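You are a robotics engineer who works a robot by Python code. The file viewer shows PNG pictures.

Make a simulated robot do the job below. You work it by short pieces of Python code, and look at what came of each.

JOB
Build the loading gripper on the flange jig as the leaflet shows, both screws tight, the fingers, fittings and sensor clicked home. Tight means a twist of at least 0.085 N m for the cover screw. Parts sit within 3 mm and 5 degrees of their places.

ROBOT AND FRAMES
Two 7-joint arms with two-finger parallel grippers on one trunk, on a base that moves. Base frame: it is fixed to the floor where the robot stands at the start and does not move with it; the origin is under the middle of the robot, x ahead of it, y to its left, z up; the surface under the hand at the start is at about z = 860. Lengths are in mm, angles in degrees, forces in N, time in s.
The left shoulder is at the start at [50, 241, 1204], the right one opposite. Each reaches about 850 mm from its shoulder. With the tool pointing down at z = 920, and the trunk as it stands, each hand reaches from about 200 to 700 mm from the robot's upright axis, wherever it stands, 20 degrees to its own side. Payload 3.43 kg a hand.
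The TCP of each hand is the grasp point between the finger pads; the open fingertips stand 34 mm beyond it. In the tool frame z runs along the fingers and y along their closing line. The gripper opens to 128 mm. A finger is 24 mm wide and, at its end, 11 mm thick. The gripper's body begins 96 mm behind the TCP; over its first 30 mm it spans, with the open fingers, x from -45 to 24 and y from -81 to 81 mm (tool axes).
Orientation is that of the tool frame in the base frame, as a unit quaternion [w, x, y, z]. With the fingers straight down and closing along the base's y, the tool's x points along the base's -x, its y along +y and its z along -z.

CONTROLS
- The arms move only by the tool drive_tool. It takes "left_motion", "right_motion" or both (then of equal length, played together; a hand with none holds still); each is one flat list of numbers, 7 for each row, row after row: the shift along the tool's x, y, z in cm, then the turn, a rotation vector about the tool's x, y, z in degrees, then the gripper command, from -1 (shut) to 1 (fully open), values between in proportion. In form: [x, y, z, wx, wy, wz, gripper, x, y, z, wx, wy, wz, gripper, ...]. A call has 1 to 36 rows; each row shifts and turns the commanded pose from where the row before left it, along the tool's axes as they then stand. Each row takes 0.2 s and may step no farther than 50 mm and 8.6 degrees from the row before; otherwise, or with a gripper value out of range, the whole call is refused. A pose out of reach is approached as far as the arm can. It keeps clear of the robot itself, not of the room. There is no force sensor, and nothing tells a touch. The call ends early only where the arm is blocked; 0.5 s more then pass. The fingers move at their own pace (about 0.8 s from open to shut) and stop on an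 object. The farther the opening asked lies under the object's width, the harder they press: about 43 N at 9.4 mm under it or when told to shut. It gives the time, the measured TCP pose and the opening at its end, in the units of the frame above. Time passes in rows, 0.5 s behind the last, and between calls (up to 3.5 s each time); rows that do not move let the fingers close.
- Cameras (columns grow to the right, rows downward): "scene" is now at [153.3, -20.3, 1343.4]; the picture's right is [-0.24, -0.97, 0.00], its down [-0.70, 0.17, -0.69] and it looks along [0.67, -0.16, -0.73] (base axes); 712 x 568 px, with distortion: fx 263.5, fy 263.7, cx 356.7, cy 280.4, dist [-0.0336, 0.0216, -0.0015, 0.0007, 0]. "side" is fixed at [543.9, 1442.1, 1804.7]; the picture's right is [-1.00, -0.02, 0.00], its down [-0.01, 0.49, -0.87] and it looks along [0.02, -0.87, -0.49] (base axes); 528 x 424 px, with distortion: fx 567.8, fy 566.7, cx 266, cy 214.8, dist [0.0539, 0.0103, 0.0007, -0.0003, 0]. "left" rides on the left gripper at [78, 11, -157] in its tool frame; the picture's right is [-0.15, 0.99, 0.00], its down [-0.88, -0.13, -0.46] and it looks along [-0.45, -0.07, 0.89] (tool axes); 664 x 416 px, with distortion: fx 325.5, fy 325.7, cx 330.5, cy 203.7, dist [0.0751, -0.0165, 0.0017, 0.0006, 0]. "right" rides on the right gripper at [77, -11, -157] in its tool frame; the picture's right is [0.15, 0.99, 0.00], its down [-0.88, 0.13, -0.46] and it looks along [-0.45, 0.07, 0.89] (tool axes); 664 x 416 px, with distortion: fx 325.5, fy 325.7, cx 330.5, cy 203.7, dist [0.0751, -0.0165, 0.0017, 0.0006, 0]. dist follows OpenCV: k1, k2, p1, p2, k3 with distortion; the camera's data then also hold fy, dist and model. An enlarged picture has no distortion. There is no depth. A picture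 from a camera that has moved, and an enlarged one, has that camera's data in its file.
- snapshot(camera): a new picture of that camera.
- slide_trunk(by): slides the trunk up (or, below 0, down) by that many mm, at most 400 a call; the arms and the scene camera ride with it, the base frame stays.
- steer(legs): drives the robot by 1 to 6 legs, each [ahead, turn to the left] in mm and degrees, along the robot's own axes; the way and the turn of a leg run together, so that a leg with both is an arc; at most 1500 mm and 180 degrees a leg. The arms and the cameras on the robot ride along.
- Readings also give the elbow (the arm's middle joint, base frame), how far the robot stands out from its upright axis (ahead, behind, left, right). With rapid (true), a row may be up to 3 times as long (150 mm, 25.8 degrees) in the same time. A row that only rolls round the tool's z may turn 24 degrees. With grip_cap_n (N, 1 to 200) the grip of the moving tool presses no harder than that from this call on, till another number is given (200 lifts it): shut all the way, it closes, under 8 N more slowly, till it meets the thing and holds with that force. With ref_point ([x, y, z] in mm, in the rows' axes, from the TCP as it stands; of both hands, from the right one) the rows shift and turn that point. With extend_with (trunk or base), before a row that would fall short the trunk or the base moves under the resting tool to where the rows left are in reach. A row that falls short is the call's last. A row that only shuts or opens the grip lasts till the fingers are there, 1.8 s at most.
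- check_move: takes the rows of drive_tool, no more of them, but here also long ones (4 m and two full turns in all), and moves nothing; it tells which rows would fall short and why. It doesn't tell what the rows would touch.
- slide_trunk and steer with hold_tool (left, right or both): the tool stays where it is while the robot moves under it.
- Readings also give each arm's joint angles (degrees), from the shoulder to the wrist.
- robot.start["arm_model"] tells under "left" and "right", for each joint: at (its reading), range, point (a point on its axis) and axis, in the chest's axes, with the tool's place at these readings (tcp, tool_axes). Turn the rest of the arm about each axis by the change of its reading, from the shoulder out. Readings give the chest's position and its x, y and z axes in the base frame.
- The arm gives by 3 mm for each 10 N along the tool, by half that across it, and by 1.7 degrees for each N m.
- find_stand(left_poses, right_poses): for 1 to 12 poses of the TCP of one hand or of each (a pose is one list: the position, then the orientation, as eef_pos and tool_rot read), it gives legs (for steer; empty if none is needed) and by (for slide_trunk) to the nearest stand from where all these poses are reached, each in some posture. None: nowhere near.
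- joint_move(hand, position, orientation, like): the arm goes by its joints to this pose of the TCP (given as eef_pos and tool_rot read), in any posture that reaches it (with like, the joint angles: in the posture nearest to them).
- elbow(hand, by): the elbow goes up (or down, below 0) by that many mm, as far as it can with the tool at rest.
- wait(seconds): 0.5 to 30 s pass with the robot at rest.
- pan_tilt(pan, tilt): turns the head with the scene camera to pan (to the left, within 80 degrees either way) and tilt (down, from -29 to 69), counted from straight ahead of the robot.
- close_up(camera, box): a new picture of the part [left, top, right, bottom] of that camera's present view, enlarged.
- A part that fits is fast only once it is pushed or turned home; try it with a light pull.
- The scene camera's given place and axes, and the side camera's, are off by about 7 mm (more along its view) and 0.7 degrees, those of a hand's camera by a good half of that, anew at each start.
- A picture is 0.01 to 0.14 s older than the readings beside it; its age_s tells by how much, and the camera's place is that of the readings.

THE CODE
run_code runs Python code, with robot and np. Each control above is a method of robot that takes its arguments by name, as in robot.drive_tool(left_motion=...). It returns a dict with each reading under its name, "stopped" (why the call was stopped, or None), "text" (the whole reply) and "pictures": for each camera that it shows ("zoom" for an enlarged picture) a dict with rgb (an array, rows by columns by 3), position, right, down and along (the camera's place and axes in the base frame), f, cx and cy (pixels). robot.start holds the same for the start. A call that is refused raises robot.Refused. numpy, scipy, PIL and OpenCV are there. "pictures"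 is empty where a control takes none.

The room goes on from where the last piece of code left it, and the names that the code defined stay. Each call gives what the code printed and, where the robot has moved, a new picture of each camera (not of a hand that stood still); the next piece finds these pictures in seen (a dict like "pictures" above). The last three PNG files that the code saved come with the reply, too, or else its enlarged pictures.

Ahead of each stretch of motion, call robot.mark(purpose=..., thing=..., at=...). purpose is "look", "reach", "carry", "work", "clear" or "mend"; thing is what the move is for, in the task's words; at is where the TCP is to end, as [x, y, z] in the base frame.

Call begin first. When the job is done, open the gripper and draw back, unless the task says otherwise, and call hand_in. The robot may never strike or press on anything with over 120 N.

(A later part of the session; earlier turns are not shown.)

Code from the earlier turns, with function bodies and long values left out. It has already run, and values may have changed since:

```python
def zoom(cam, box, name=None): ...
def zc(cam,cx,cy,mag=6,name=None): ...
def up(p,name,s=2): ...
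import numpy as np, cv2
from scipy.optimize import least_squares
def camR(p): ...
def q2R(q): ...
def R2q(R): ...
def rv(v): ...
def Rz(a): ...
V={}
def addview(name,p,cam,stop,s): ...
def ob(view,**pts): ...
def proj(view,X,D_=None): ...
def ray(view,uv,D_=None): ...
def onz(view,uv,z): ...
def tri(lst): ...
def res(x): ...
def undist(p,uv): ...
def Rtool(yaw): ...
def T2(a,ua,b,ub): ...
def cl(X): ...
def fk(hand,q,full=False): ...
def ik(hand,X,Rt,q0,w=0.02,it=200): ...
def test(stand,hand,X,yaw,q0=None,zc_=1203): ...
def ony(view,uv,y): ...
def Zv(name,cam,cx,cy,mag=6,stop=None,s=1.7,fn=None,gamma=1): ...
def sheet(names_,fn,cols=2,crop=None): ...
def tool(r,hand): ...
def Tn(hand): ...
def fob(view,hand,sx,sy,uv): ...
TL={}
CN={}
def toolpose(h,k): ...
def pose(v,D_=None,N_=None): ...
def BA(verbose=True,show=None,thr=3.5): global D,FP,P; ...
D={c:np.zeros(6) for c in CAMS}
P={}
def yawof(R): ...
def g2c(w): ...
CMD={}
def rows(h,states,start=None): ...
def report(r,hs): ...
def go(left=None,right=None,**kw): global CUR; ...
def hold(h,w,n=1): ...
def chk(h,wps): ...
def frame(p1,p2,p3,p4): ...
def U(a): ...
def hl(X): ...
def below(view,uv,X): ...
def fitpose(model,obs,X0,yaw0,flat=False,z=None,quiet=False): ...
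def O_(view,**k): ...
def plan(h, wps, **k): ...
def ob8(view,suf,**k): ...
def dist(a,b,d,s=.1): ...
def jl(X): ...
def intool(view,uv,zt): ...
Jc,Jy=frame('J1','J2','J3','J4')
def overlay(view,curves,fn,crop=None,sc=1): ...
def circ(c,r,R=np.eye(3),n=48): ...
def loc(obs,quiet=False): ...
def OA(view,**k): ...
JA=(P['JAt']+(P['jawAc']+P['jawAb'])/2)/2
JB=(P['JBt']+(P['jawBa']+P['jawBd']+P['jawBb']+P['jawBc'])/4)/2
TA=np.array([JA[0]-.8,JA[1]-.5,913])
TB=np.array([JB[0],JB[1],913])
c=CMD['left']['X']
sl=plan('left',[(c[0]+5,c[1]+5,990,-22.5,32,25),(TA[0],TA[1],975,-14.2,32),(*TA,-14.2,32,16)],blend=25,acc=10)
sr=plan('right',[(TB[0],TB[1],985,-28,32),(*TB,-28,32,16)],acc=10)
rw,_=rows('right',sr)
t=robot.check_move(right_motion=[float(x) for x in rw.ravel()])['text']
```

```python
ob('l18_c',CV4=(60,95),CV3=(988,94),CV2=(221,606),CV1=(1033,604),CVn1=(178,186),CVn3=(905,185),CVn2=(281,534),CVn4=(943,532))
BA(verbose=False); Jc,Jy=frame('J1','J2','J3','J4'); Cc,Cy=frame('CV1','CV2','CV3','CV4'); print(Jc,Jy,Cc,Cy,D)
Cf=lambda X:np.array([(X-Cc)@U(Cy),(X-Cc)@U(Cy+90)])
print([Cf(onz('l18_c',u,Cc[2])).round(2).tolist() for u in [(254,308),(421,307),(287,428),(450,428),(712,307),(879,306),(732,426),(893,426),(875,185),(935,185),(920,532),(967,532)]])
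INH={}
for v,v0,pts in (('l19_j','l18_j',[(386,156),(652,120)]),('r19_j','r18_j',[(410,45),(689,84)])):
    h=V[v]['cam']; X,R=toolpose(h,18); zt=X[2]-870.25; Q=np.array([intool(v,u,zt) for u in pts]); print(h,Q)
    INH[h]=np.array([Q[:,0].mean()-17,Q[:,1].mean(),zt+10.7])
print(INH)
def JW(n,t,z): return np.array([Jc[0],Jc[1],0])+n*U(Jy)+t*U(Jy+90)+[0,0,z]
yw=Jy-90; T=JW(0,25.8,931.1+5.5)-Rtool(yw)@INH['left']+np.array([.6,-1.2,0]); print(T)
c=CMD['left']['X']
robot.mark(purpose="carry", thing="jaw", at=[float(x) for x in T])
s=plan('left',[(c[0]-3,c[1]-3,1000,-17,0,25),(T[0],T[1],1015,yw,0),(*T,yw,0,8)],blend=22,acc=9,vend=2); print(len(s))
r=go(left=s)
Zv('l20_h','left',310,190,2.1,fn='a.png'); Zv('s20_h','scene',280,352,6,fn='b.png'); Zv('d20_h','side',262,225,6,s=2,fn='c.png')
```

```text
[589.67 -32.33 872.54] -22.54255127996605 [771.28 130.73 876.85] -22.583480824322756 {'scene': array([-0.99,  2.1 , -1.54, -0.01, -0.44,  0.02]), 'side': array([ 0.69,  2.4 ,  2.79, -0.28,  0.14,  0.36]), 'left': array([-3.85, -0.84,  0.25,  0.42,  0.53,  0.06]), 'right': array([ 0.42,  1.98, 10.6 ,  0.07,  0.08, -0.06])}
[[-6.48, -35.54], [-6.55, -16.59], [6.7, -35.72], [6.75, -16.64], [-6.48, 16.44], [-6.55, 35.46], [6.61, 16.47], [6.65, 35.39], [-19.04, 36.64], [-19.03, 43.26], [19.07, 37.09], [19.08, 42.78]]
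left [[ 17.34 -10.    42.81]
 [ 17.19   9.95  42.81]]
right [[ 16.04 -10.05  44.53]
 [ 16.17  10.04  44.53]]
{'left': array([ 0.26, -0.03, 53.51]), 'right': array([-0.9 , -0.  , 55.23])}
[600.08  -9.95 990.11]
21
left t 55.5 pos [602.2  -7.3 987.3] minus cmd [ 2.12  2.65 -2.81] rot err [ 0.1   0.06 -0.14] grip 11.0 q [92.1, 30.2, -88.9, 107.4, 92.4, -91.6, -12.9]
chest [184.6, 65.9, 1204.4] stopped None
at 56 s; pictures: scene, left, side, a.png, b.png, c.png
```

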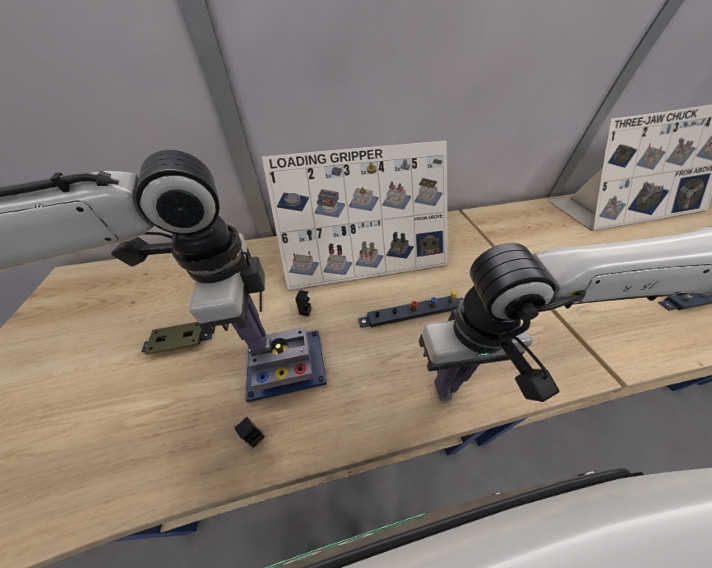

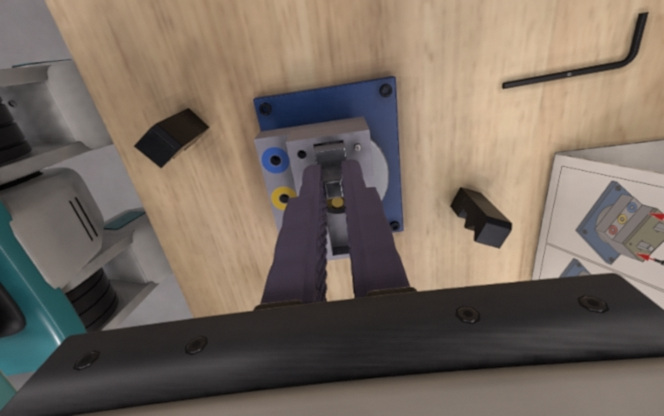

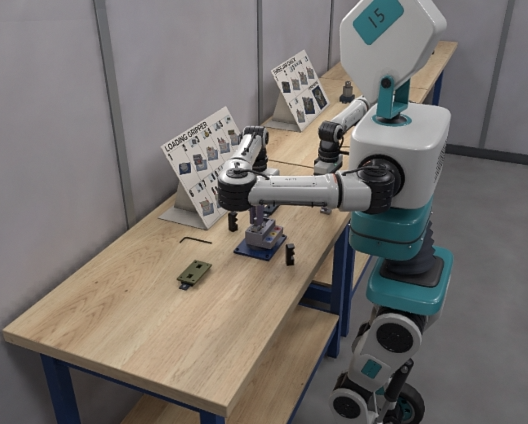

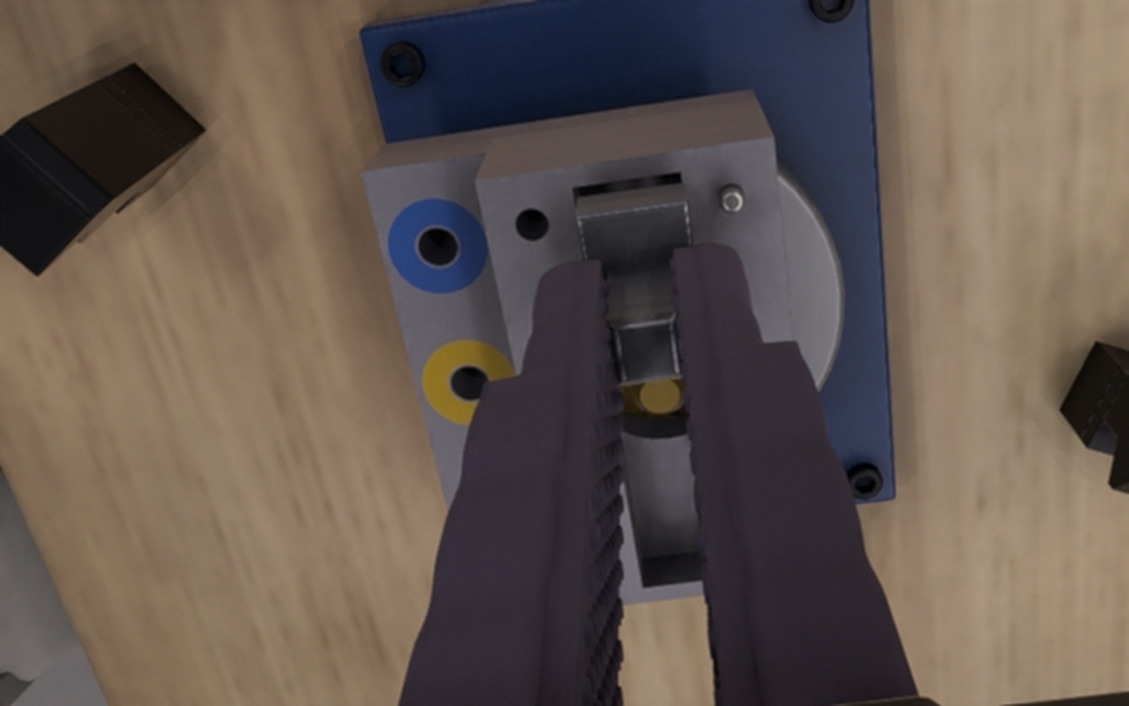

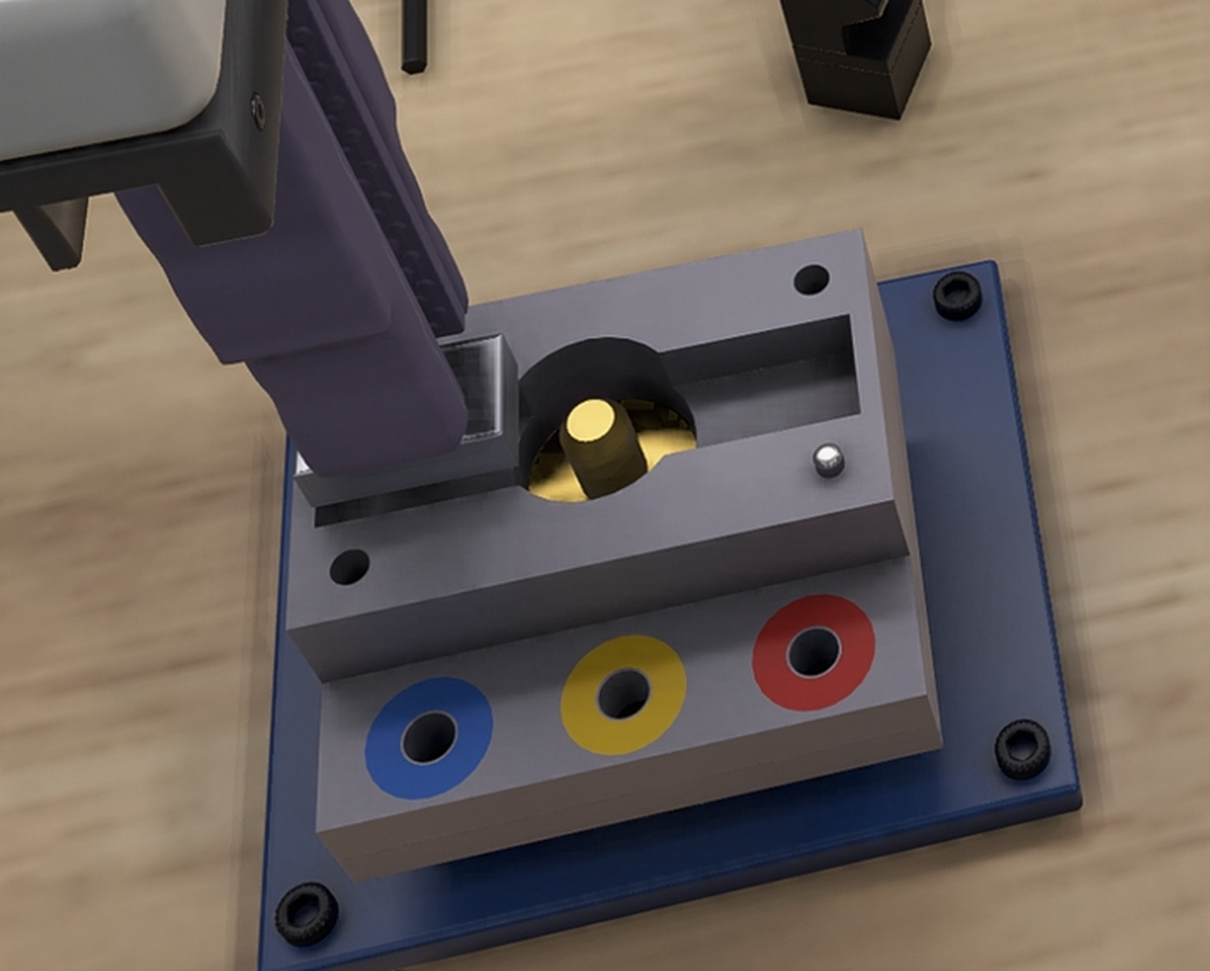

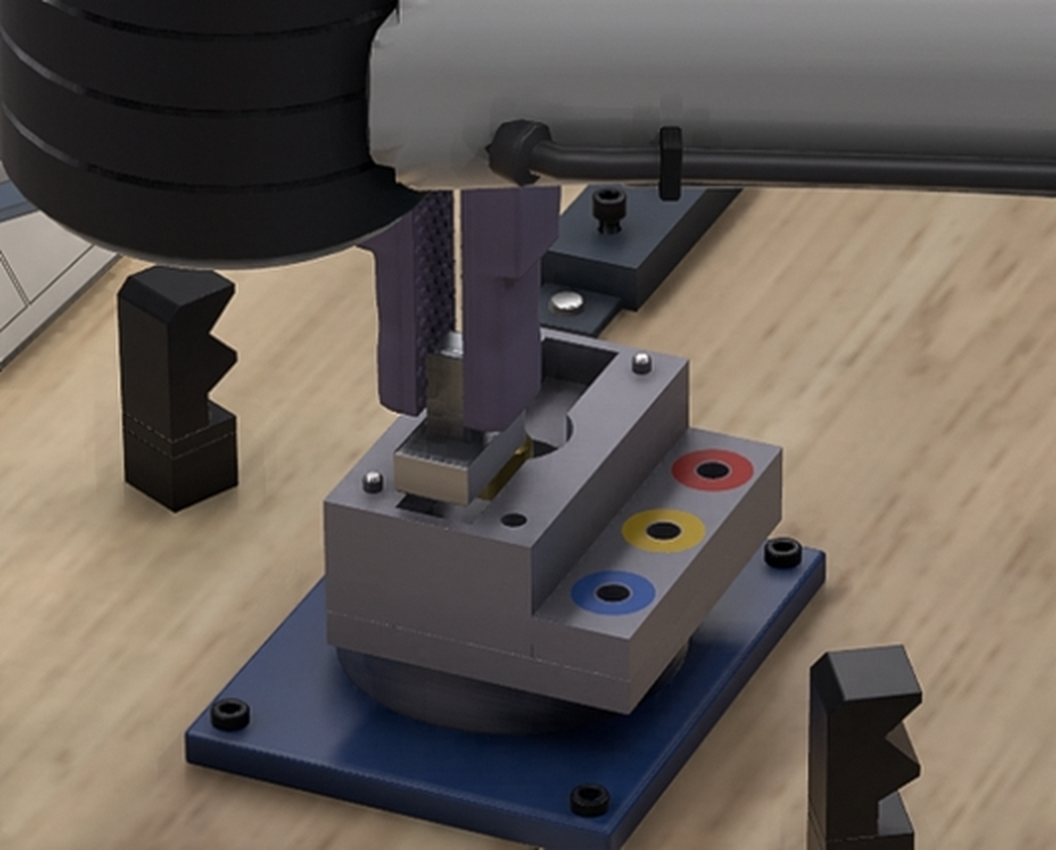

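```python
loc(OA('l20_h',H2=(476,179),H4=(775,137),HS2=(532,224),LG2=(362,172),PBl=(437,246),PY=(469,383))+[('l20_h',JW(-10.2,-46,931.1),(643,587)),('l20_h',JW(-10.2,46,931.1),(573,187)),('l20_h',JW(10.2,46,931.1),(681,172))])
X,R=toolpose('left',20); J=X+R@INH['left']; print('jaw bottom centre',jl(J),'yaw',yawof(R)-(Jy-90),'tilt',np.degrees(R[:,2]),'tool-cmd',X-CMD['left']['X'])
Zv('l20_z','left',330,150,6)
def rect(c,R,a,b): return [c+R@np.array([sx*a,sy*b,0]) for sx,sy in ((1,1),(1,-1),(-1,-1),(-1,1),(1,1))]
ch=[JW(n,t,931.1) for n,t in ((10.2,46),(-10.2,46),(-10.2,-46),(10.2,-46),(10.2,46))]
overlay('l20_z',[rect(J,R,17,10),rect(J-R[:,2]*10.7,R,17,10),ch],'a.png',(300,150,800,550),2.2)
Zv('l20_fa','left',172,138,6,gamma=.5,fn='b.png'); Zv('l20_fb','left',482,217,6,gamma=.5,fn='c.png')
```

```text
loc left 20 [-1.43 -0.15  0.51 -0.    0.03  0.07] res [-0.7  1.6 -1.   0.1  0.7 -0.1 -0.9 -0.   0.5  0.1  1.  -0.  -0.2  0.4  0.  -0.5  0.4 -1.2]
jaw bottom centre [  0.58  27.54 934.3 ] yaw -0.07473080269500088 tilt [ -0.09   0.09 -57.3 ] tool-cmd [ 0.69  2.5  -2.3 ]
at 56 s; pictures: a.png, b.png, c.png
```

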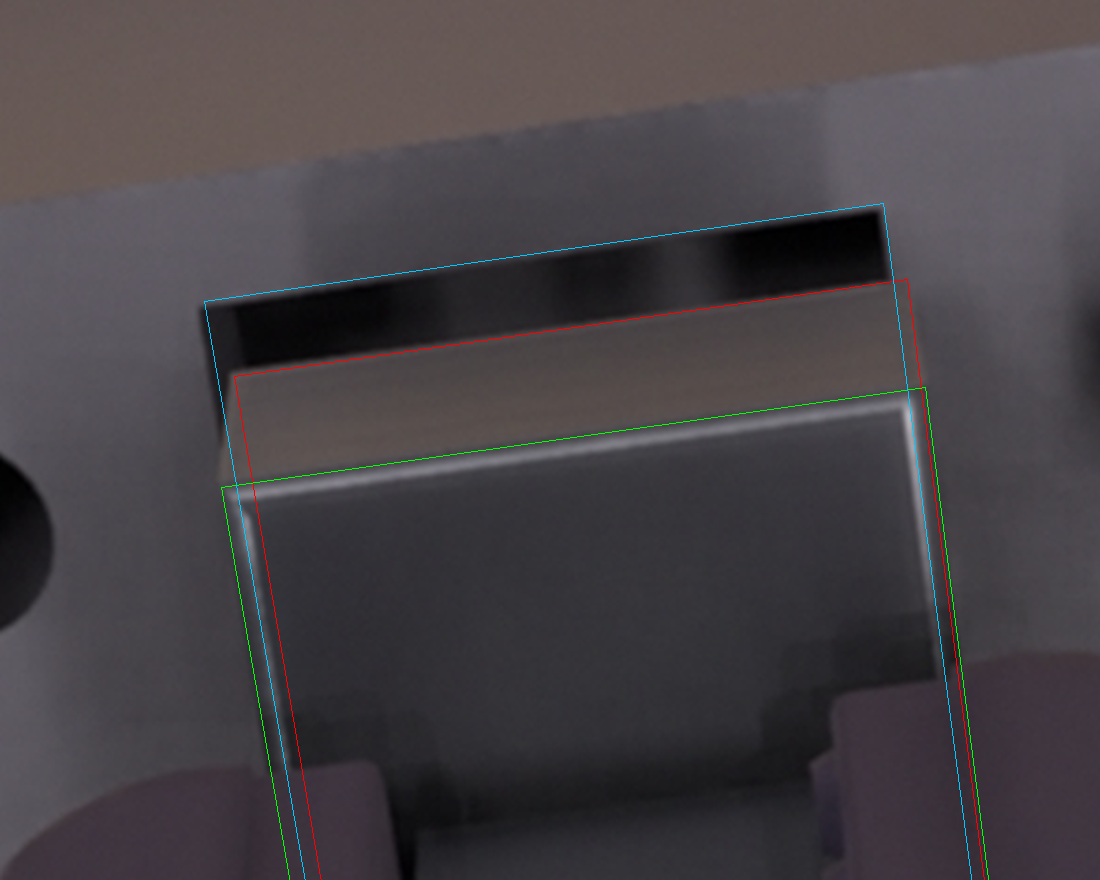

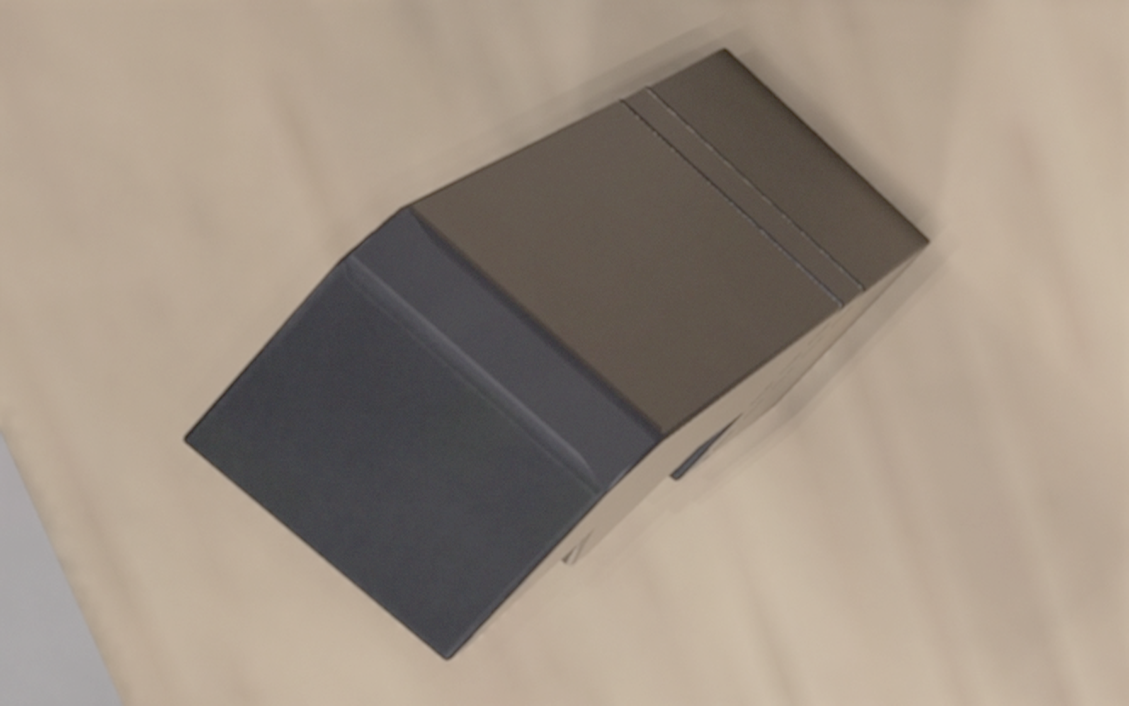

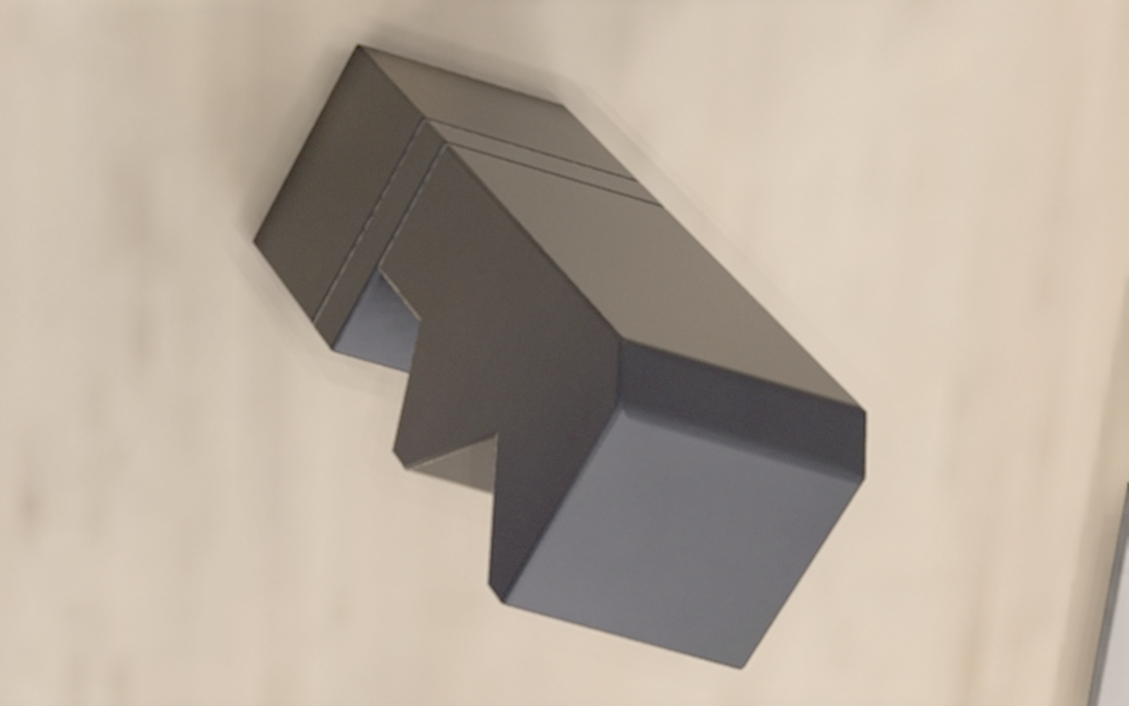

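```python
def nudge(h,dn,dt,zs,dyaw=0,w=None):
    c=CMD[h]; T=c['X']+dn*U(Jy)+dt*U(Jy+90)
    return [[T[0],T[1],c['X'][2]+z,c['yaw']+dyaw,c['w'] if w is None else w] for z in zs]
s=nudge('left',-.65,-1.7,[-.2,-.8,-2,-3.4,-4.8,-6,-7])
r=go(left=s)
Zv('l21_h','left',320,170,2.8,fn='a.png'); Zv('d21_h','side',262,225,6,s=2,fn='c.png')
```

```text
left t 57.1 pos [598.5  -9.7 982.2] minus cmd [-0.33  1.57 -0.91] rot err [ 0.03 -0.25 -0.05] grip 11.0 q [91.4, 29.7, -89.3, 107.6, 91.5, -91.0, -12.2]
chest [184.6, 65.8, 1204.4] stopped None
at 57 s; pictures: scene, left, side, a.png, c.png
```

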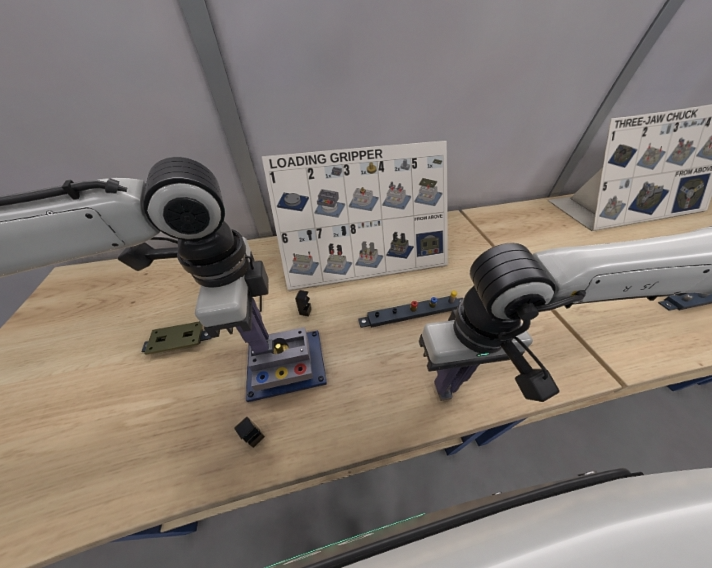

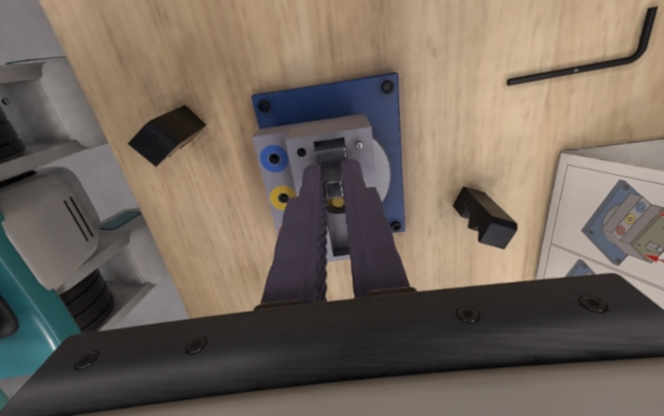

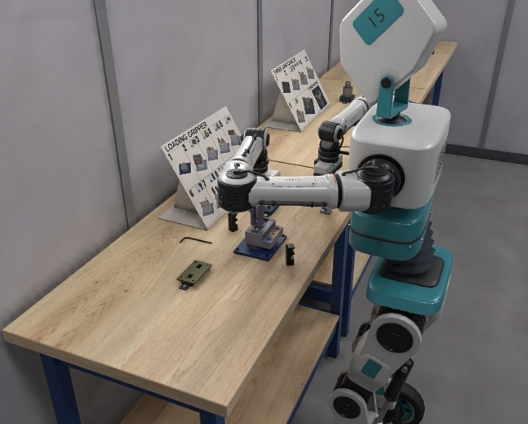

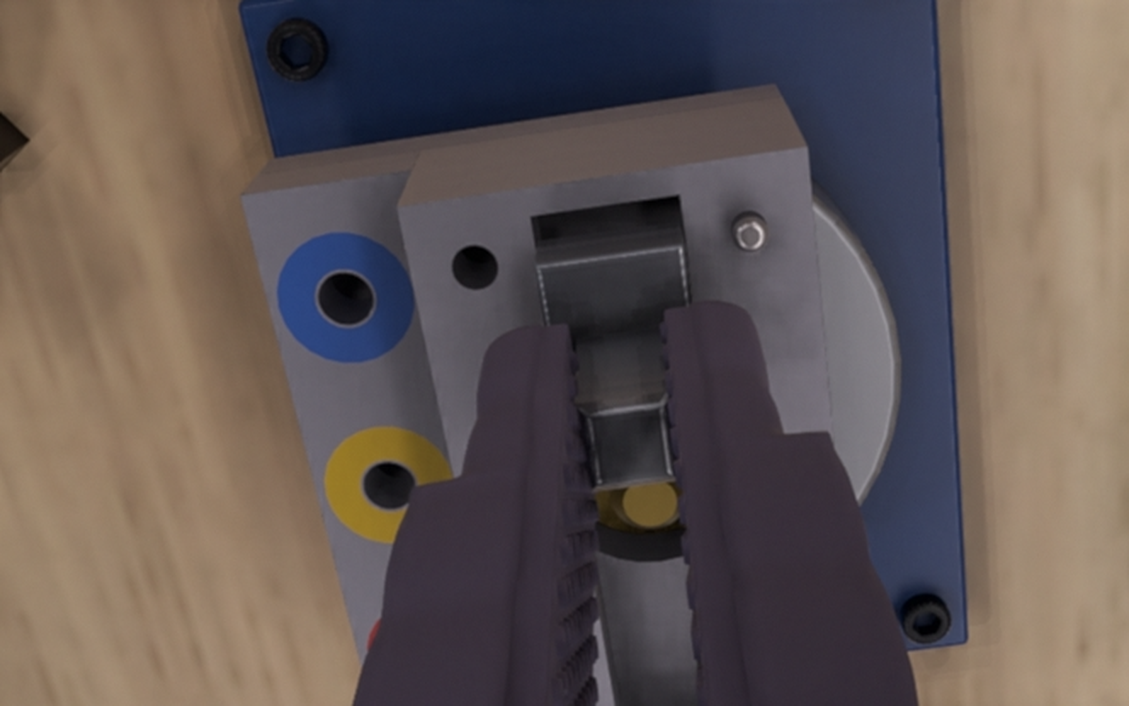

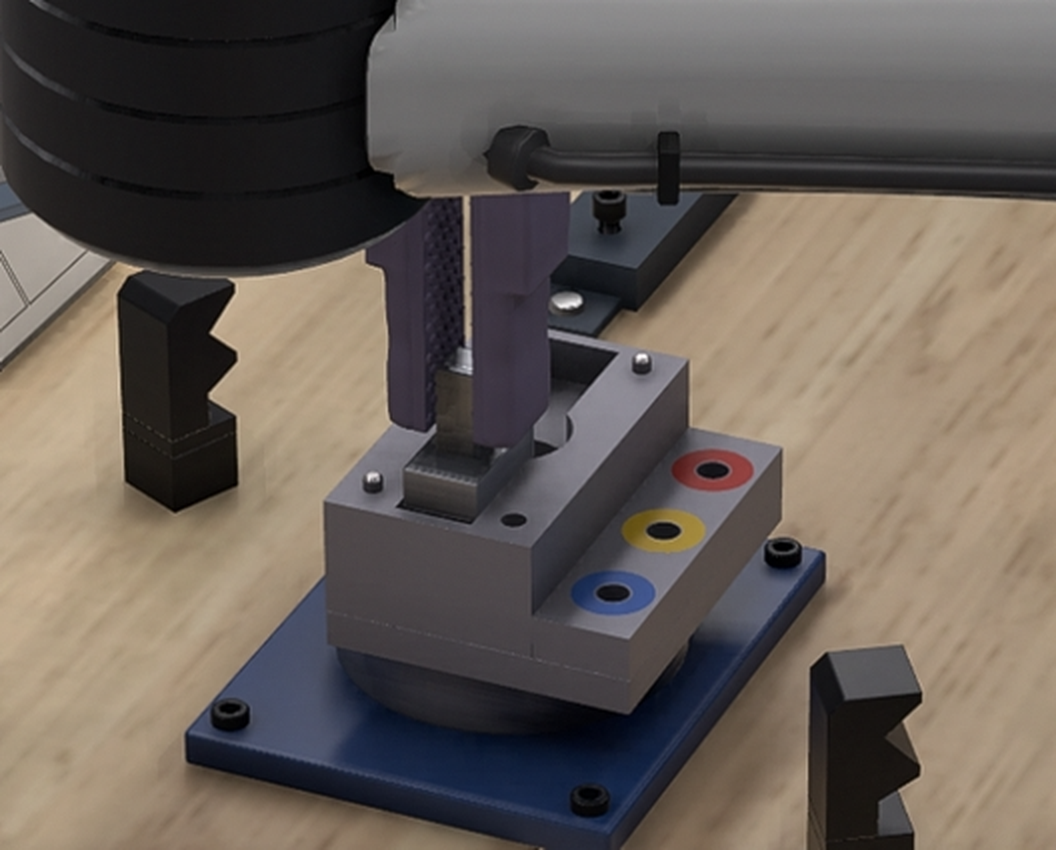

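```python
loc(OA('l21_h',H2=(398,207),H4=(807,147),HS2=(475,267),LG2=(242,196),PBl=(346,298),PY=(389,486))+[('l21_h',JW(-10.2,46,931.1),(531,217)),('l21_h',JW(10.2,46,931.1),(680,195))])
X,R=toolpose('left',21); J=jl(X+R@INH['left']); print('jaw bottom centre',J,'yaw',yawof(R)-(Jy-90),'tool-cmd',X-CMD['left']['X'])
if J[2]<930.3:
    d=J[2]-920.1+1.2
    r=go(left=nudge('left',0,25.7-J[1],-d*np.array([.2,.42,.64,.82,.94,1])))
    Zv('l22_h','left',320,170,2.8,fn='a.png'); Zv('d22_h','side',262,225,6,s=2,fn='c.png')
```

```text
loc left 21 [ 0.16 -0.15  0.16  0.01  0.03  0.06] res [-0.4  0.5 -0.3  0.8  1.1 -0.  -1.1  0.9 -0.5  0.5  0.8 -0.4  0.5 -1.4 -0.1 -0.9]
jaw bottom centre [ -0.16  24.59 928.85] yaw 0.014964311228510496 tool-cmd [-0.17  1.43 -0.75]
left t 58.7 pos [599.4  -9.9 973.6] minus cmd [0.14 0.35 0.43] rot err [ 0.1   0.06 -0.05] grip 11.0 q [92.1, 29.8, -91.1, 107.5, 91.8, -89.6, -12.4]
chest [186.1, 64.1, 1201.9] stopped None
at 59 s; pictures: scene, left, side, a.png, c.png
```

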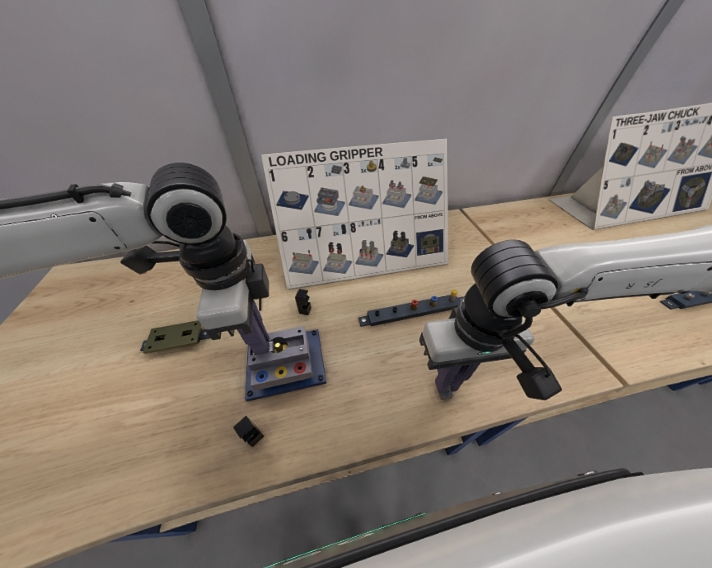

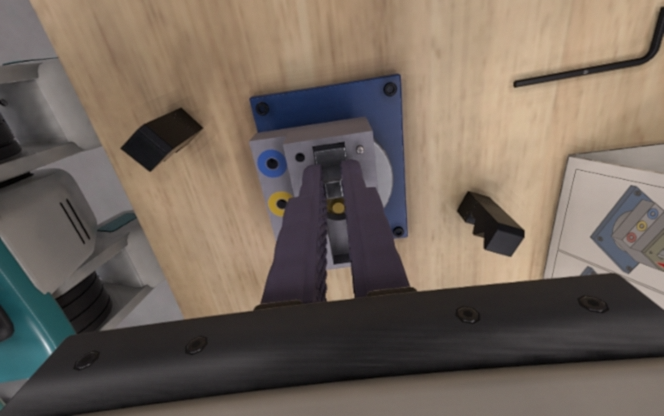

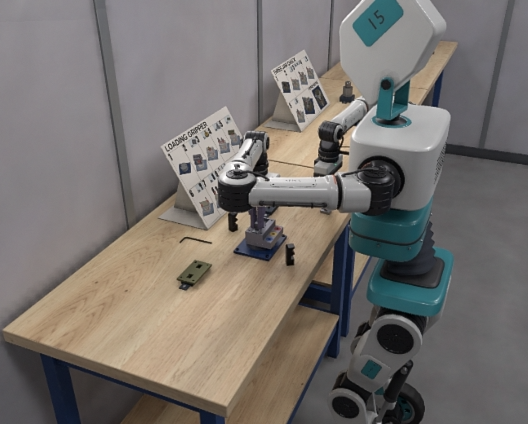

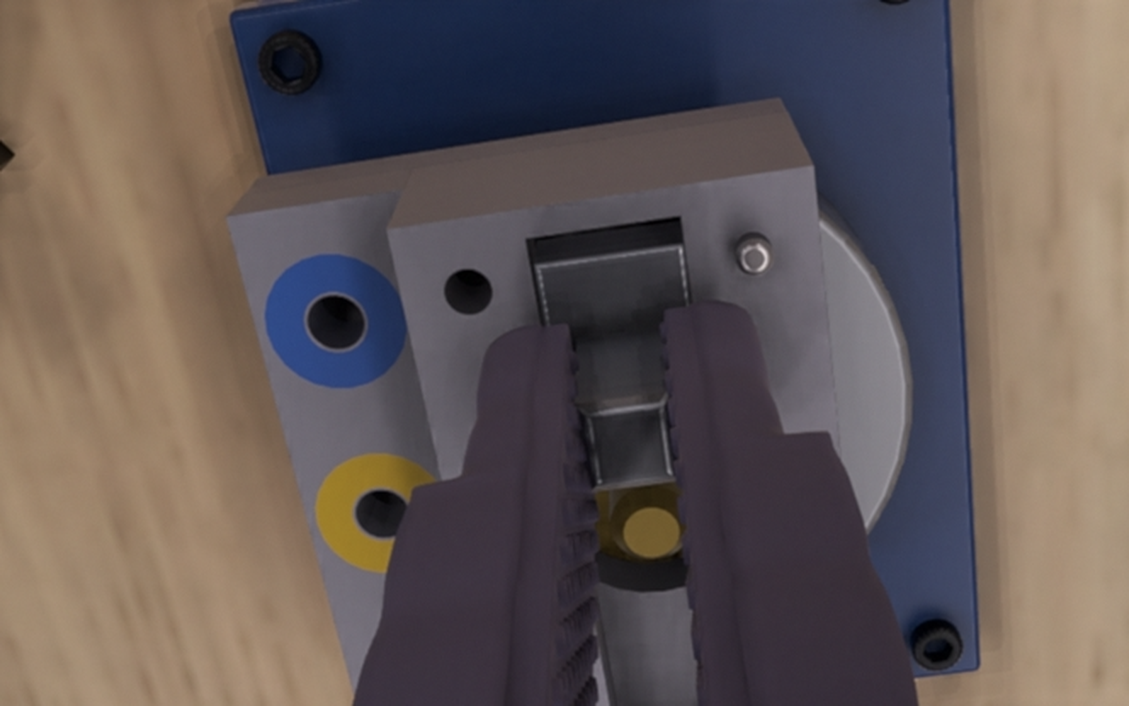

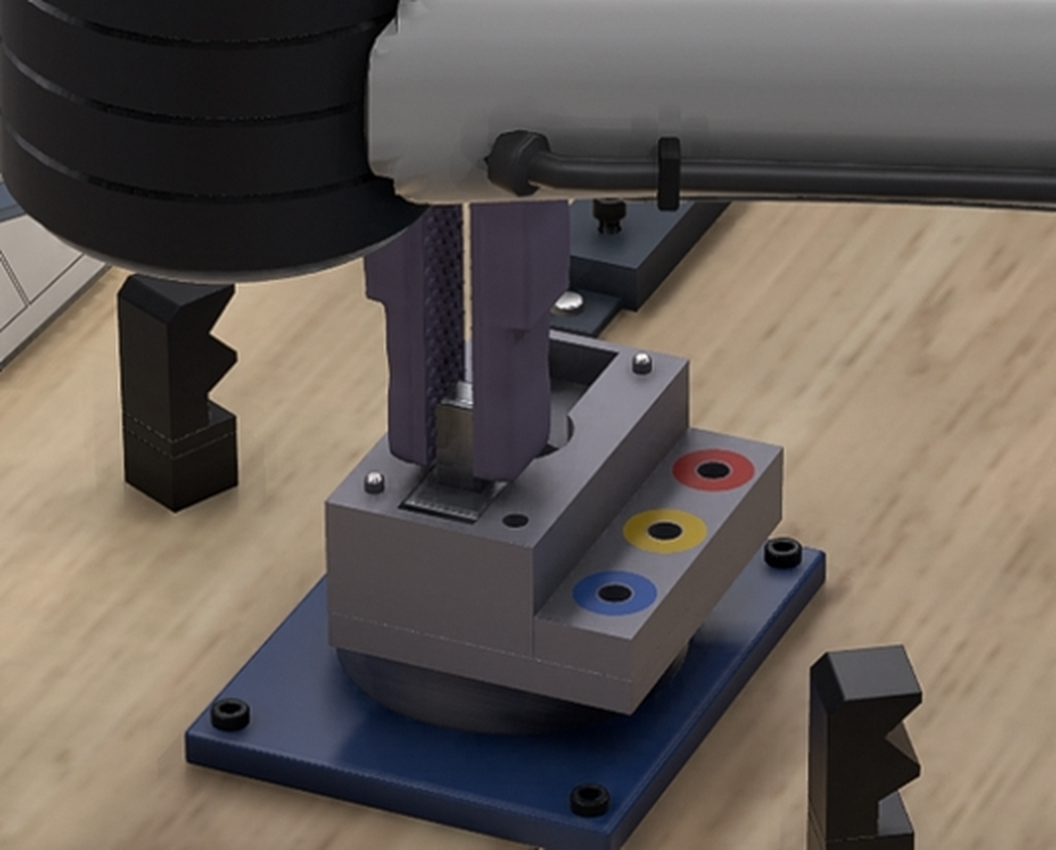

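```python
loc(OA('l22_h',H2=(387,229),H4=(814,166),HS2=(468,291),LG2=(227,217),PBl=(336,322),PY=(383,514))+[('l22_h',JW(-10.2,46,931.1),(526,239)),('l22_h',JW(10.2,46,931.1),(681,217))])
X,R=toolpose('left',22); J=jl(X+R@INH['left']); print('jaw bottom centre',J,'yaw',yawof(R)-(Jy-90),'tool-cmd',X-CMD['left']['X'])
print('cover top',Cc, 'thickness', Cc[2]-below('l11_c',(107,229),P['CV4'])[2], Cc[2]-below('l11_c',(858,157),P['CV3'])[2])
print('cover stand', [Cf(onz('d_body',u,860)) for u in [(735,600),(598,560)]])
```

```text
loc left 22 [-0.15  0.1  -0.85  0.03  0.   -0.07] res [ 0.2  1.  -0.7  1.7  1.2  0.3 -0.4 -0.1 -0.6 -0.6 -0.7 -0.6  0.5 -0.8  0.1 -1.2]
jaw bottom centre [  0.08  24.83 919.24] yaw -0.11435267453752829 tool-cmd [-0.01  0.45 -0.42]
cover top [771.28 130.73 876.85] thickness 5.509893092620018 5.712162607006917
cover stand [array([-18.28,  46.28]), array([18.55, 45.42])]
at 59 s; pictures: none, as the robot has not moved
```

```python
robot.mark(purpose="clear", thing="jaw", at=[float(x) for x in CMD['left']['X']])
r=go(left=hold('left',30))
c=CMD['left']['X']; TC=np.array([Cc[0]-.5,Cc[1]-1,871.6+34])
sl=plan('left',[(c[0]+2,c[1]+4,1005,Jy-90,30,22),(TC[0],TC[1],985,Cy-90,78),(*TC,Cy-90,78,14)],blend=22,acc=10,vend=2)
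yw=Jy-90; T=JW(0,-25.5,931.1+5.5)-Rtool(yw)@INH['right']; c=CMD['right']['X']
sr=plan('right',[(c[0]+3,c[1]+3,1000,-32,0,25),(T[0],T[1],1015,yw,0),(*T,yw,0,8)],blend=22,acc=9,vend=2); print(len(sl),len(sr),T)
robot.mark(purpose="carry", thing="second jaw", at=[float(x) for x in T])
r=go(left=sl,right=sr)
Zv('r24_h','right',320,150,2.3,fn='a.png'); Zv('s24_h','scene',283,352,6,fn='b.png'); Zv('l24_c','left',335,175,2.1,fn='c.png')
```

```text
left t 59.4 pos [599.1  -9.9 971.8] minus cmd [-0.16  0.35 -1.37] rot err [ 0.1   0.06 -0.05] grip 29.8 q [91.9, 29.7, -91.1, 107.5, 91.6, -89.5, -12.4]
chest [186.0, 64.2, 1202.0] stopped None
15 19 [580.24 -55.05 991.83]
left t 63.7 pos [770.4 131.2 904.3] minus cmd [-0.38  1.47 -1.3 ] rot err [ 0.06 -0.1  -0.  ] grip 78.3 q [82.2, 47.2, -91.2, 85.8, 85.1, -82.8, -51.2]
right t 63.7 pos [579.5 -55.4 992.7] minus cmd [-0.74 -0.35  0.87] rot err [-0.16  0.03 -0.14] grip 10.9 q [94.0, 6.4, -91.2, 90.3, -86.1, 89.3, -5.9]
chest [184.0, 65.6, 1211.1] stopped None
at 64 s; pictures: scene, right, left, side, a.png, b.png, c.png
```

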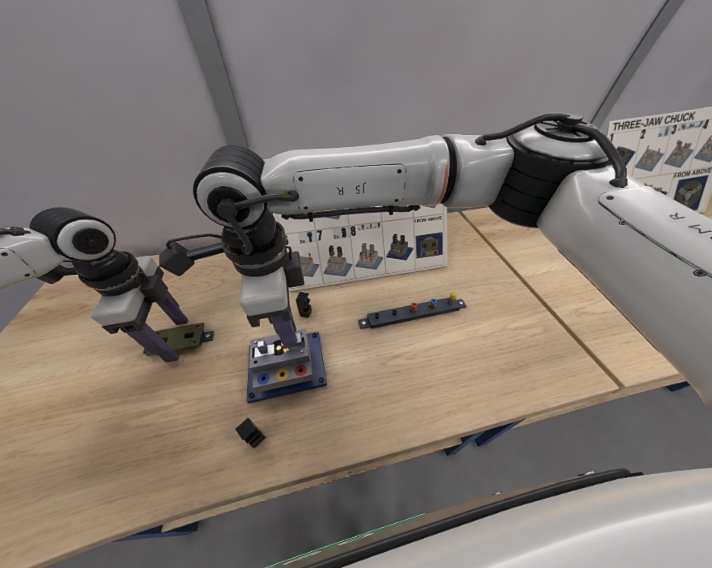

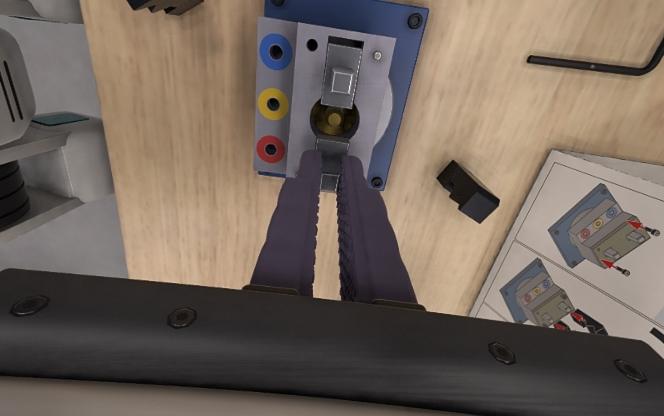

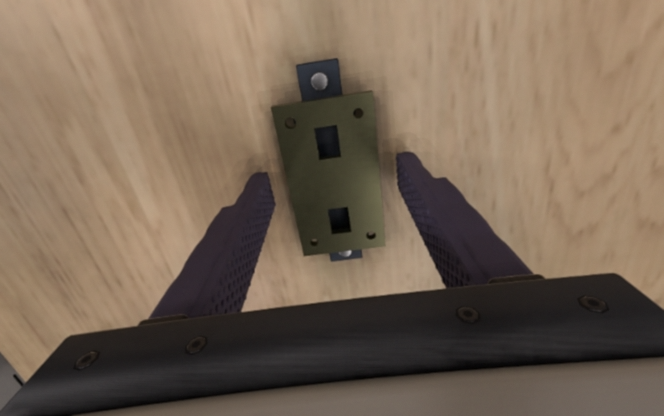

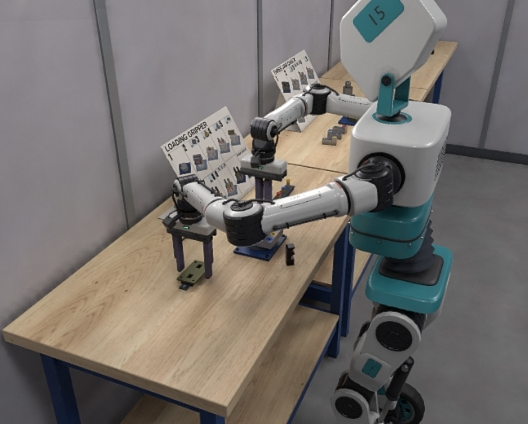

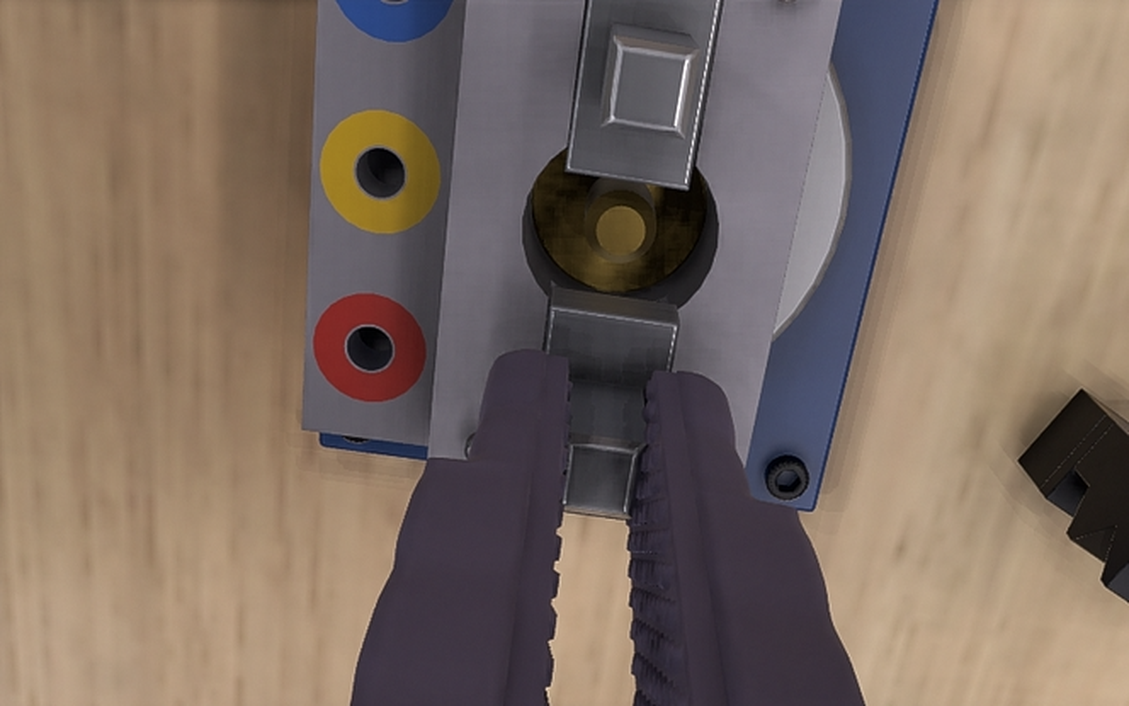

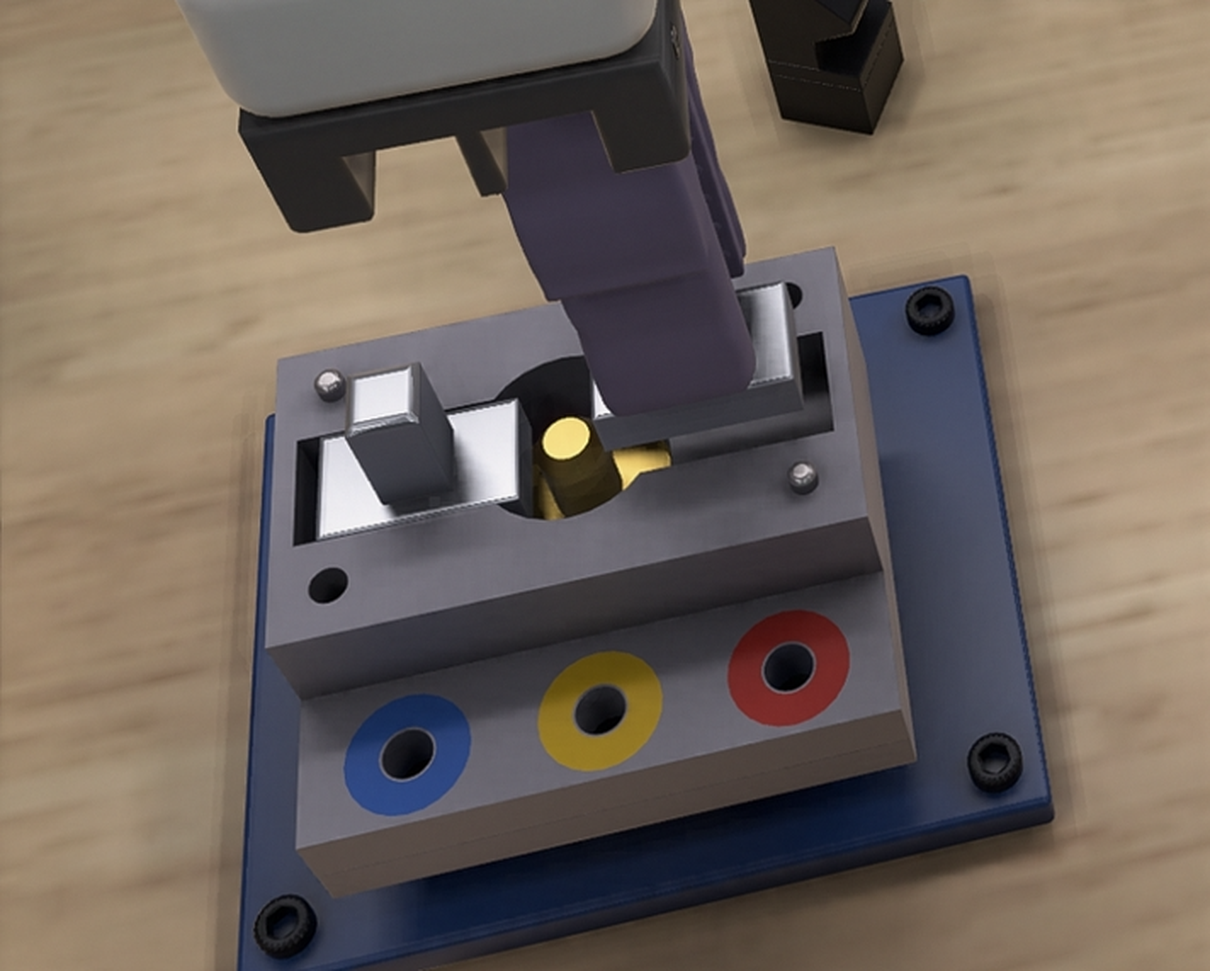

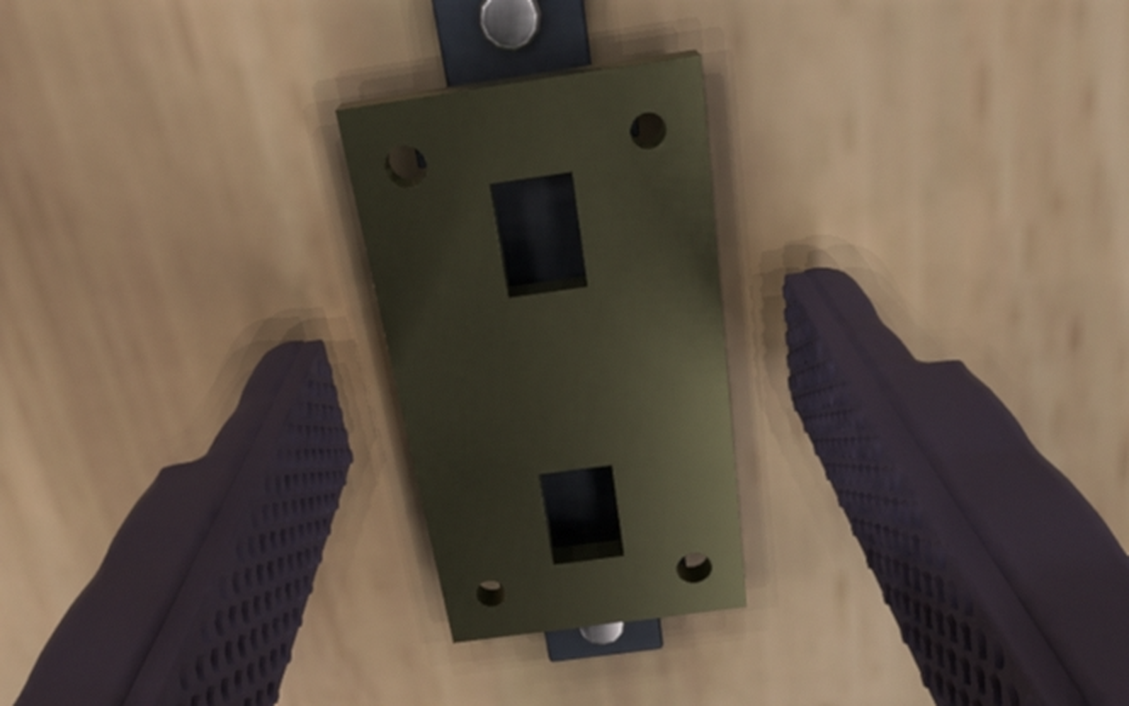

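```python
Zv('r24_g','right',330,98,2.15,fn='a.png')
Zv('r24_z','right',333,150,6,fn='b.png')
```

```text
at 64 s; pictures: a.png, b.png
```

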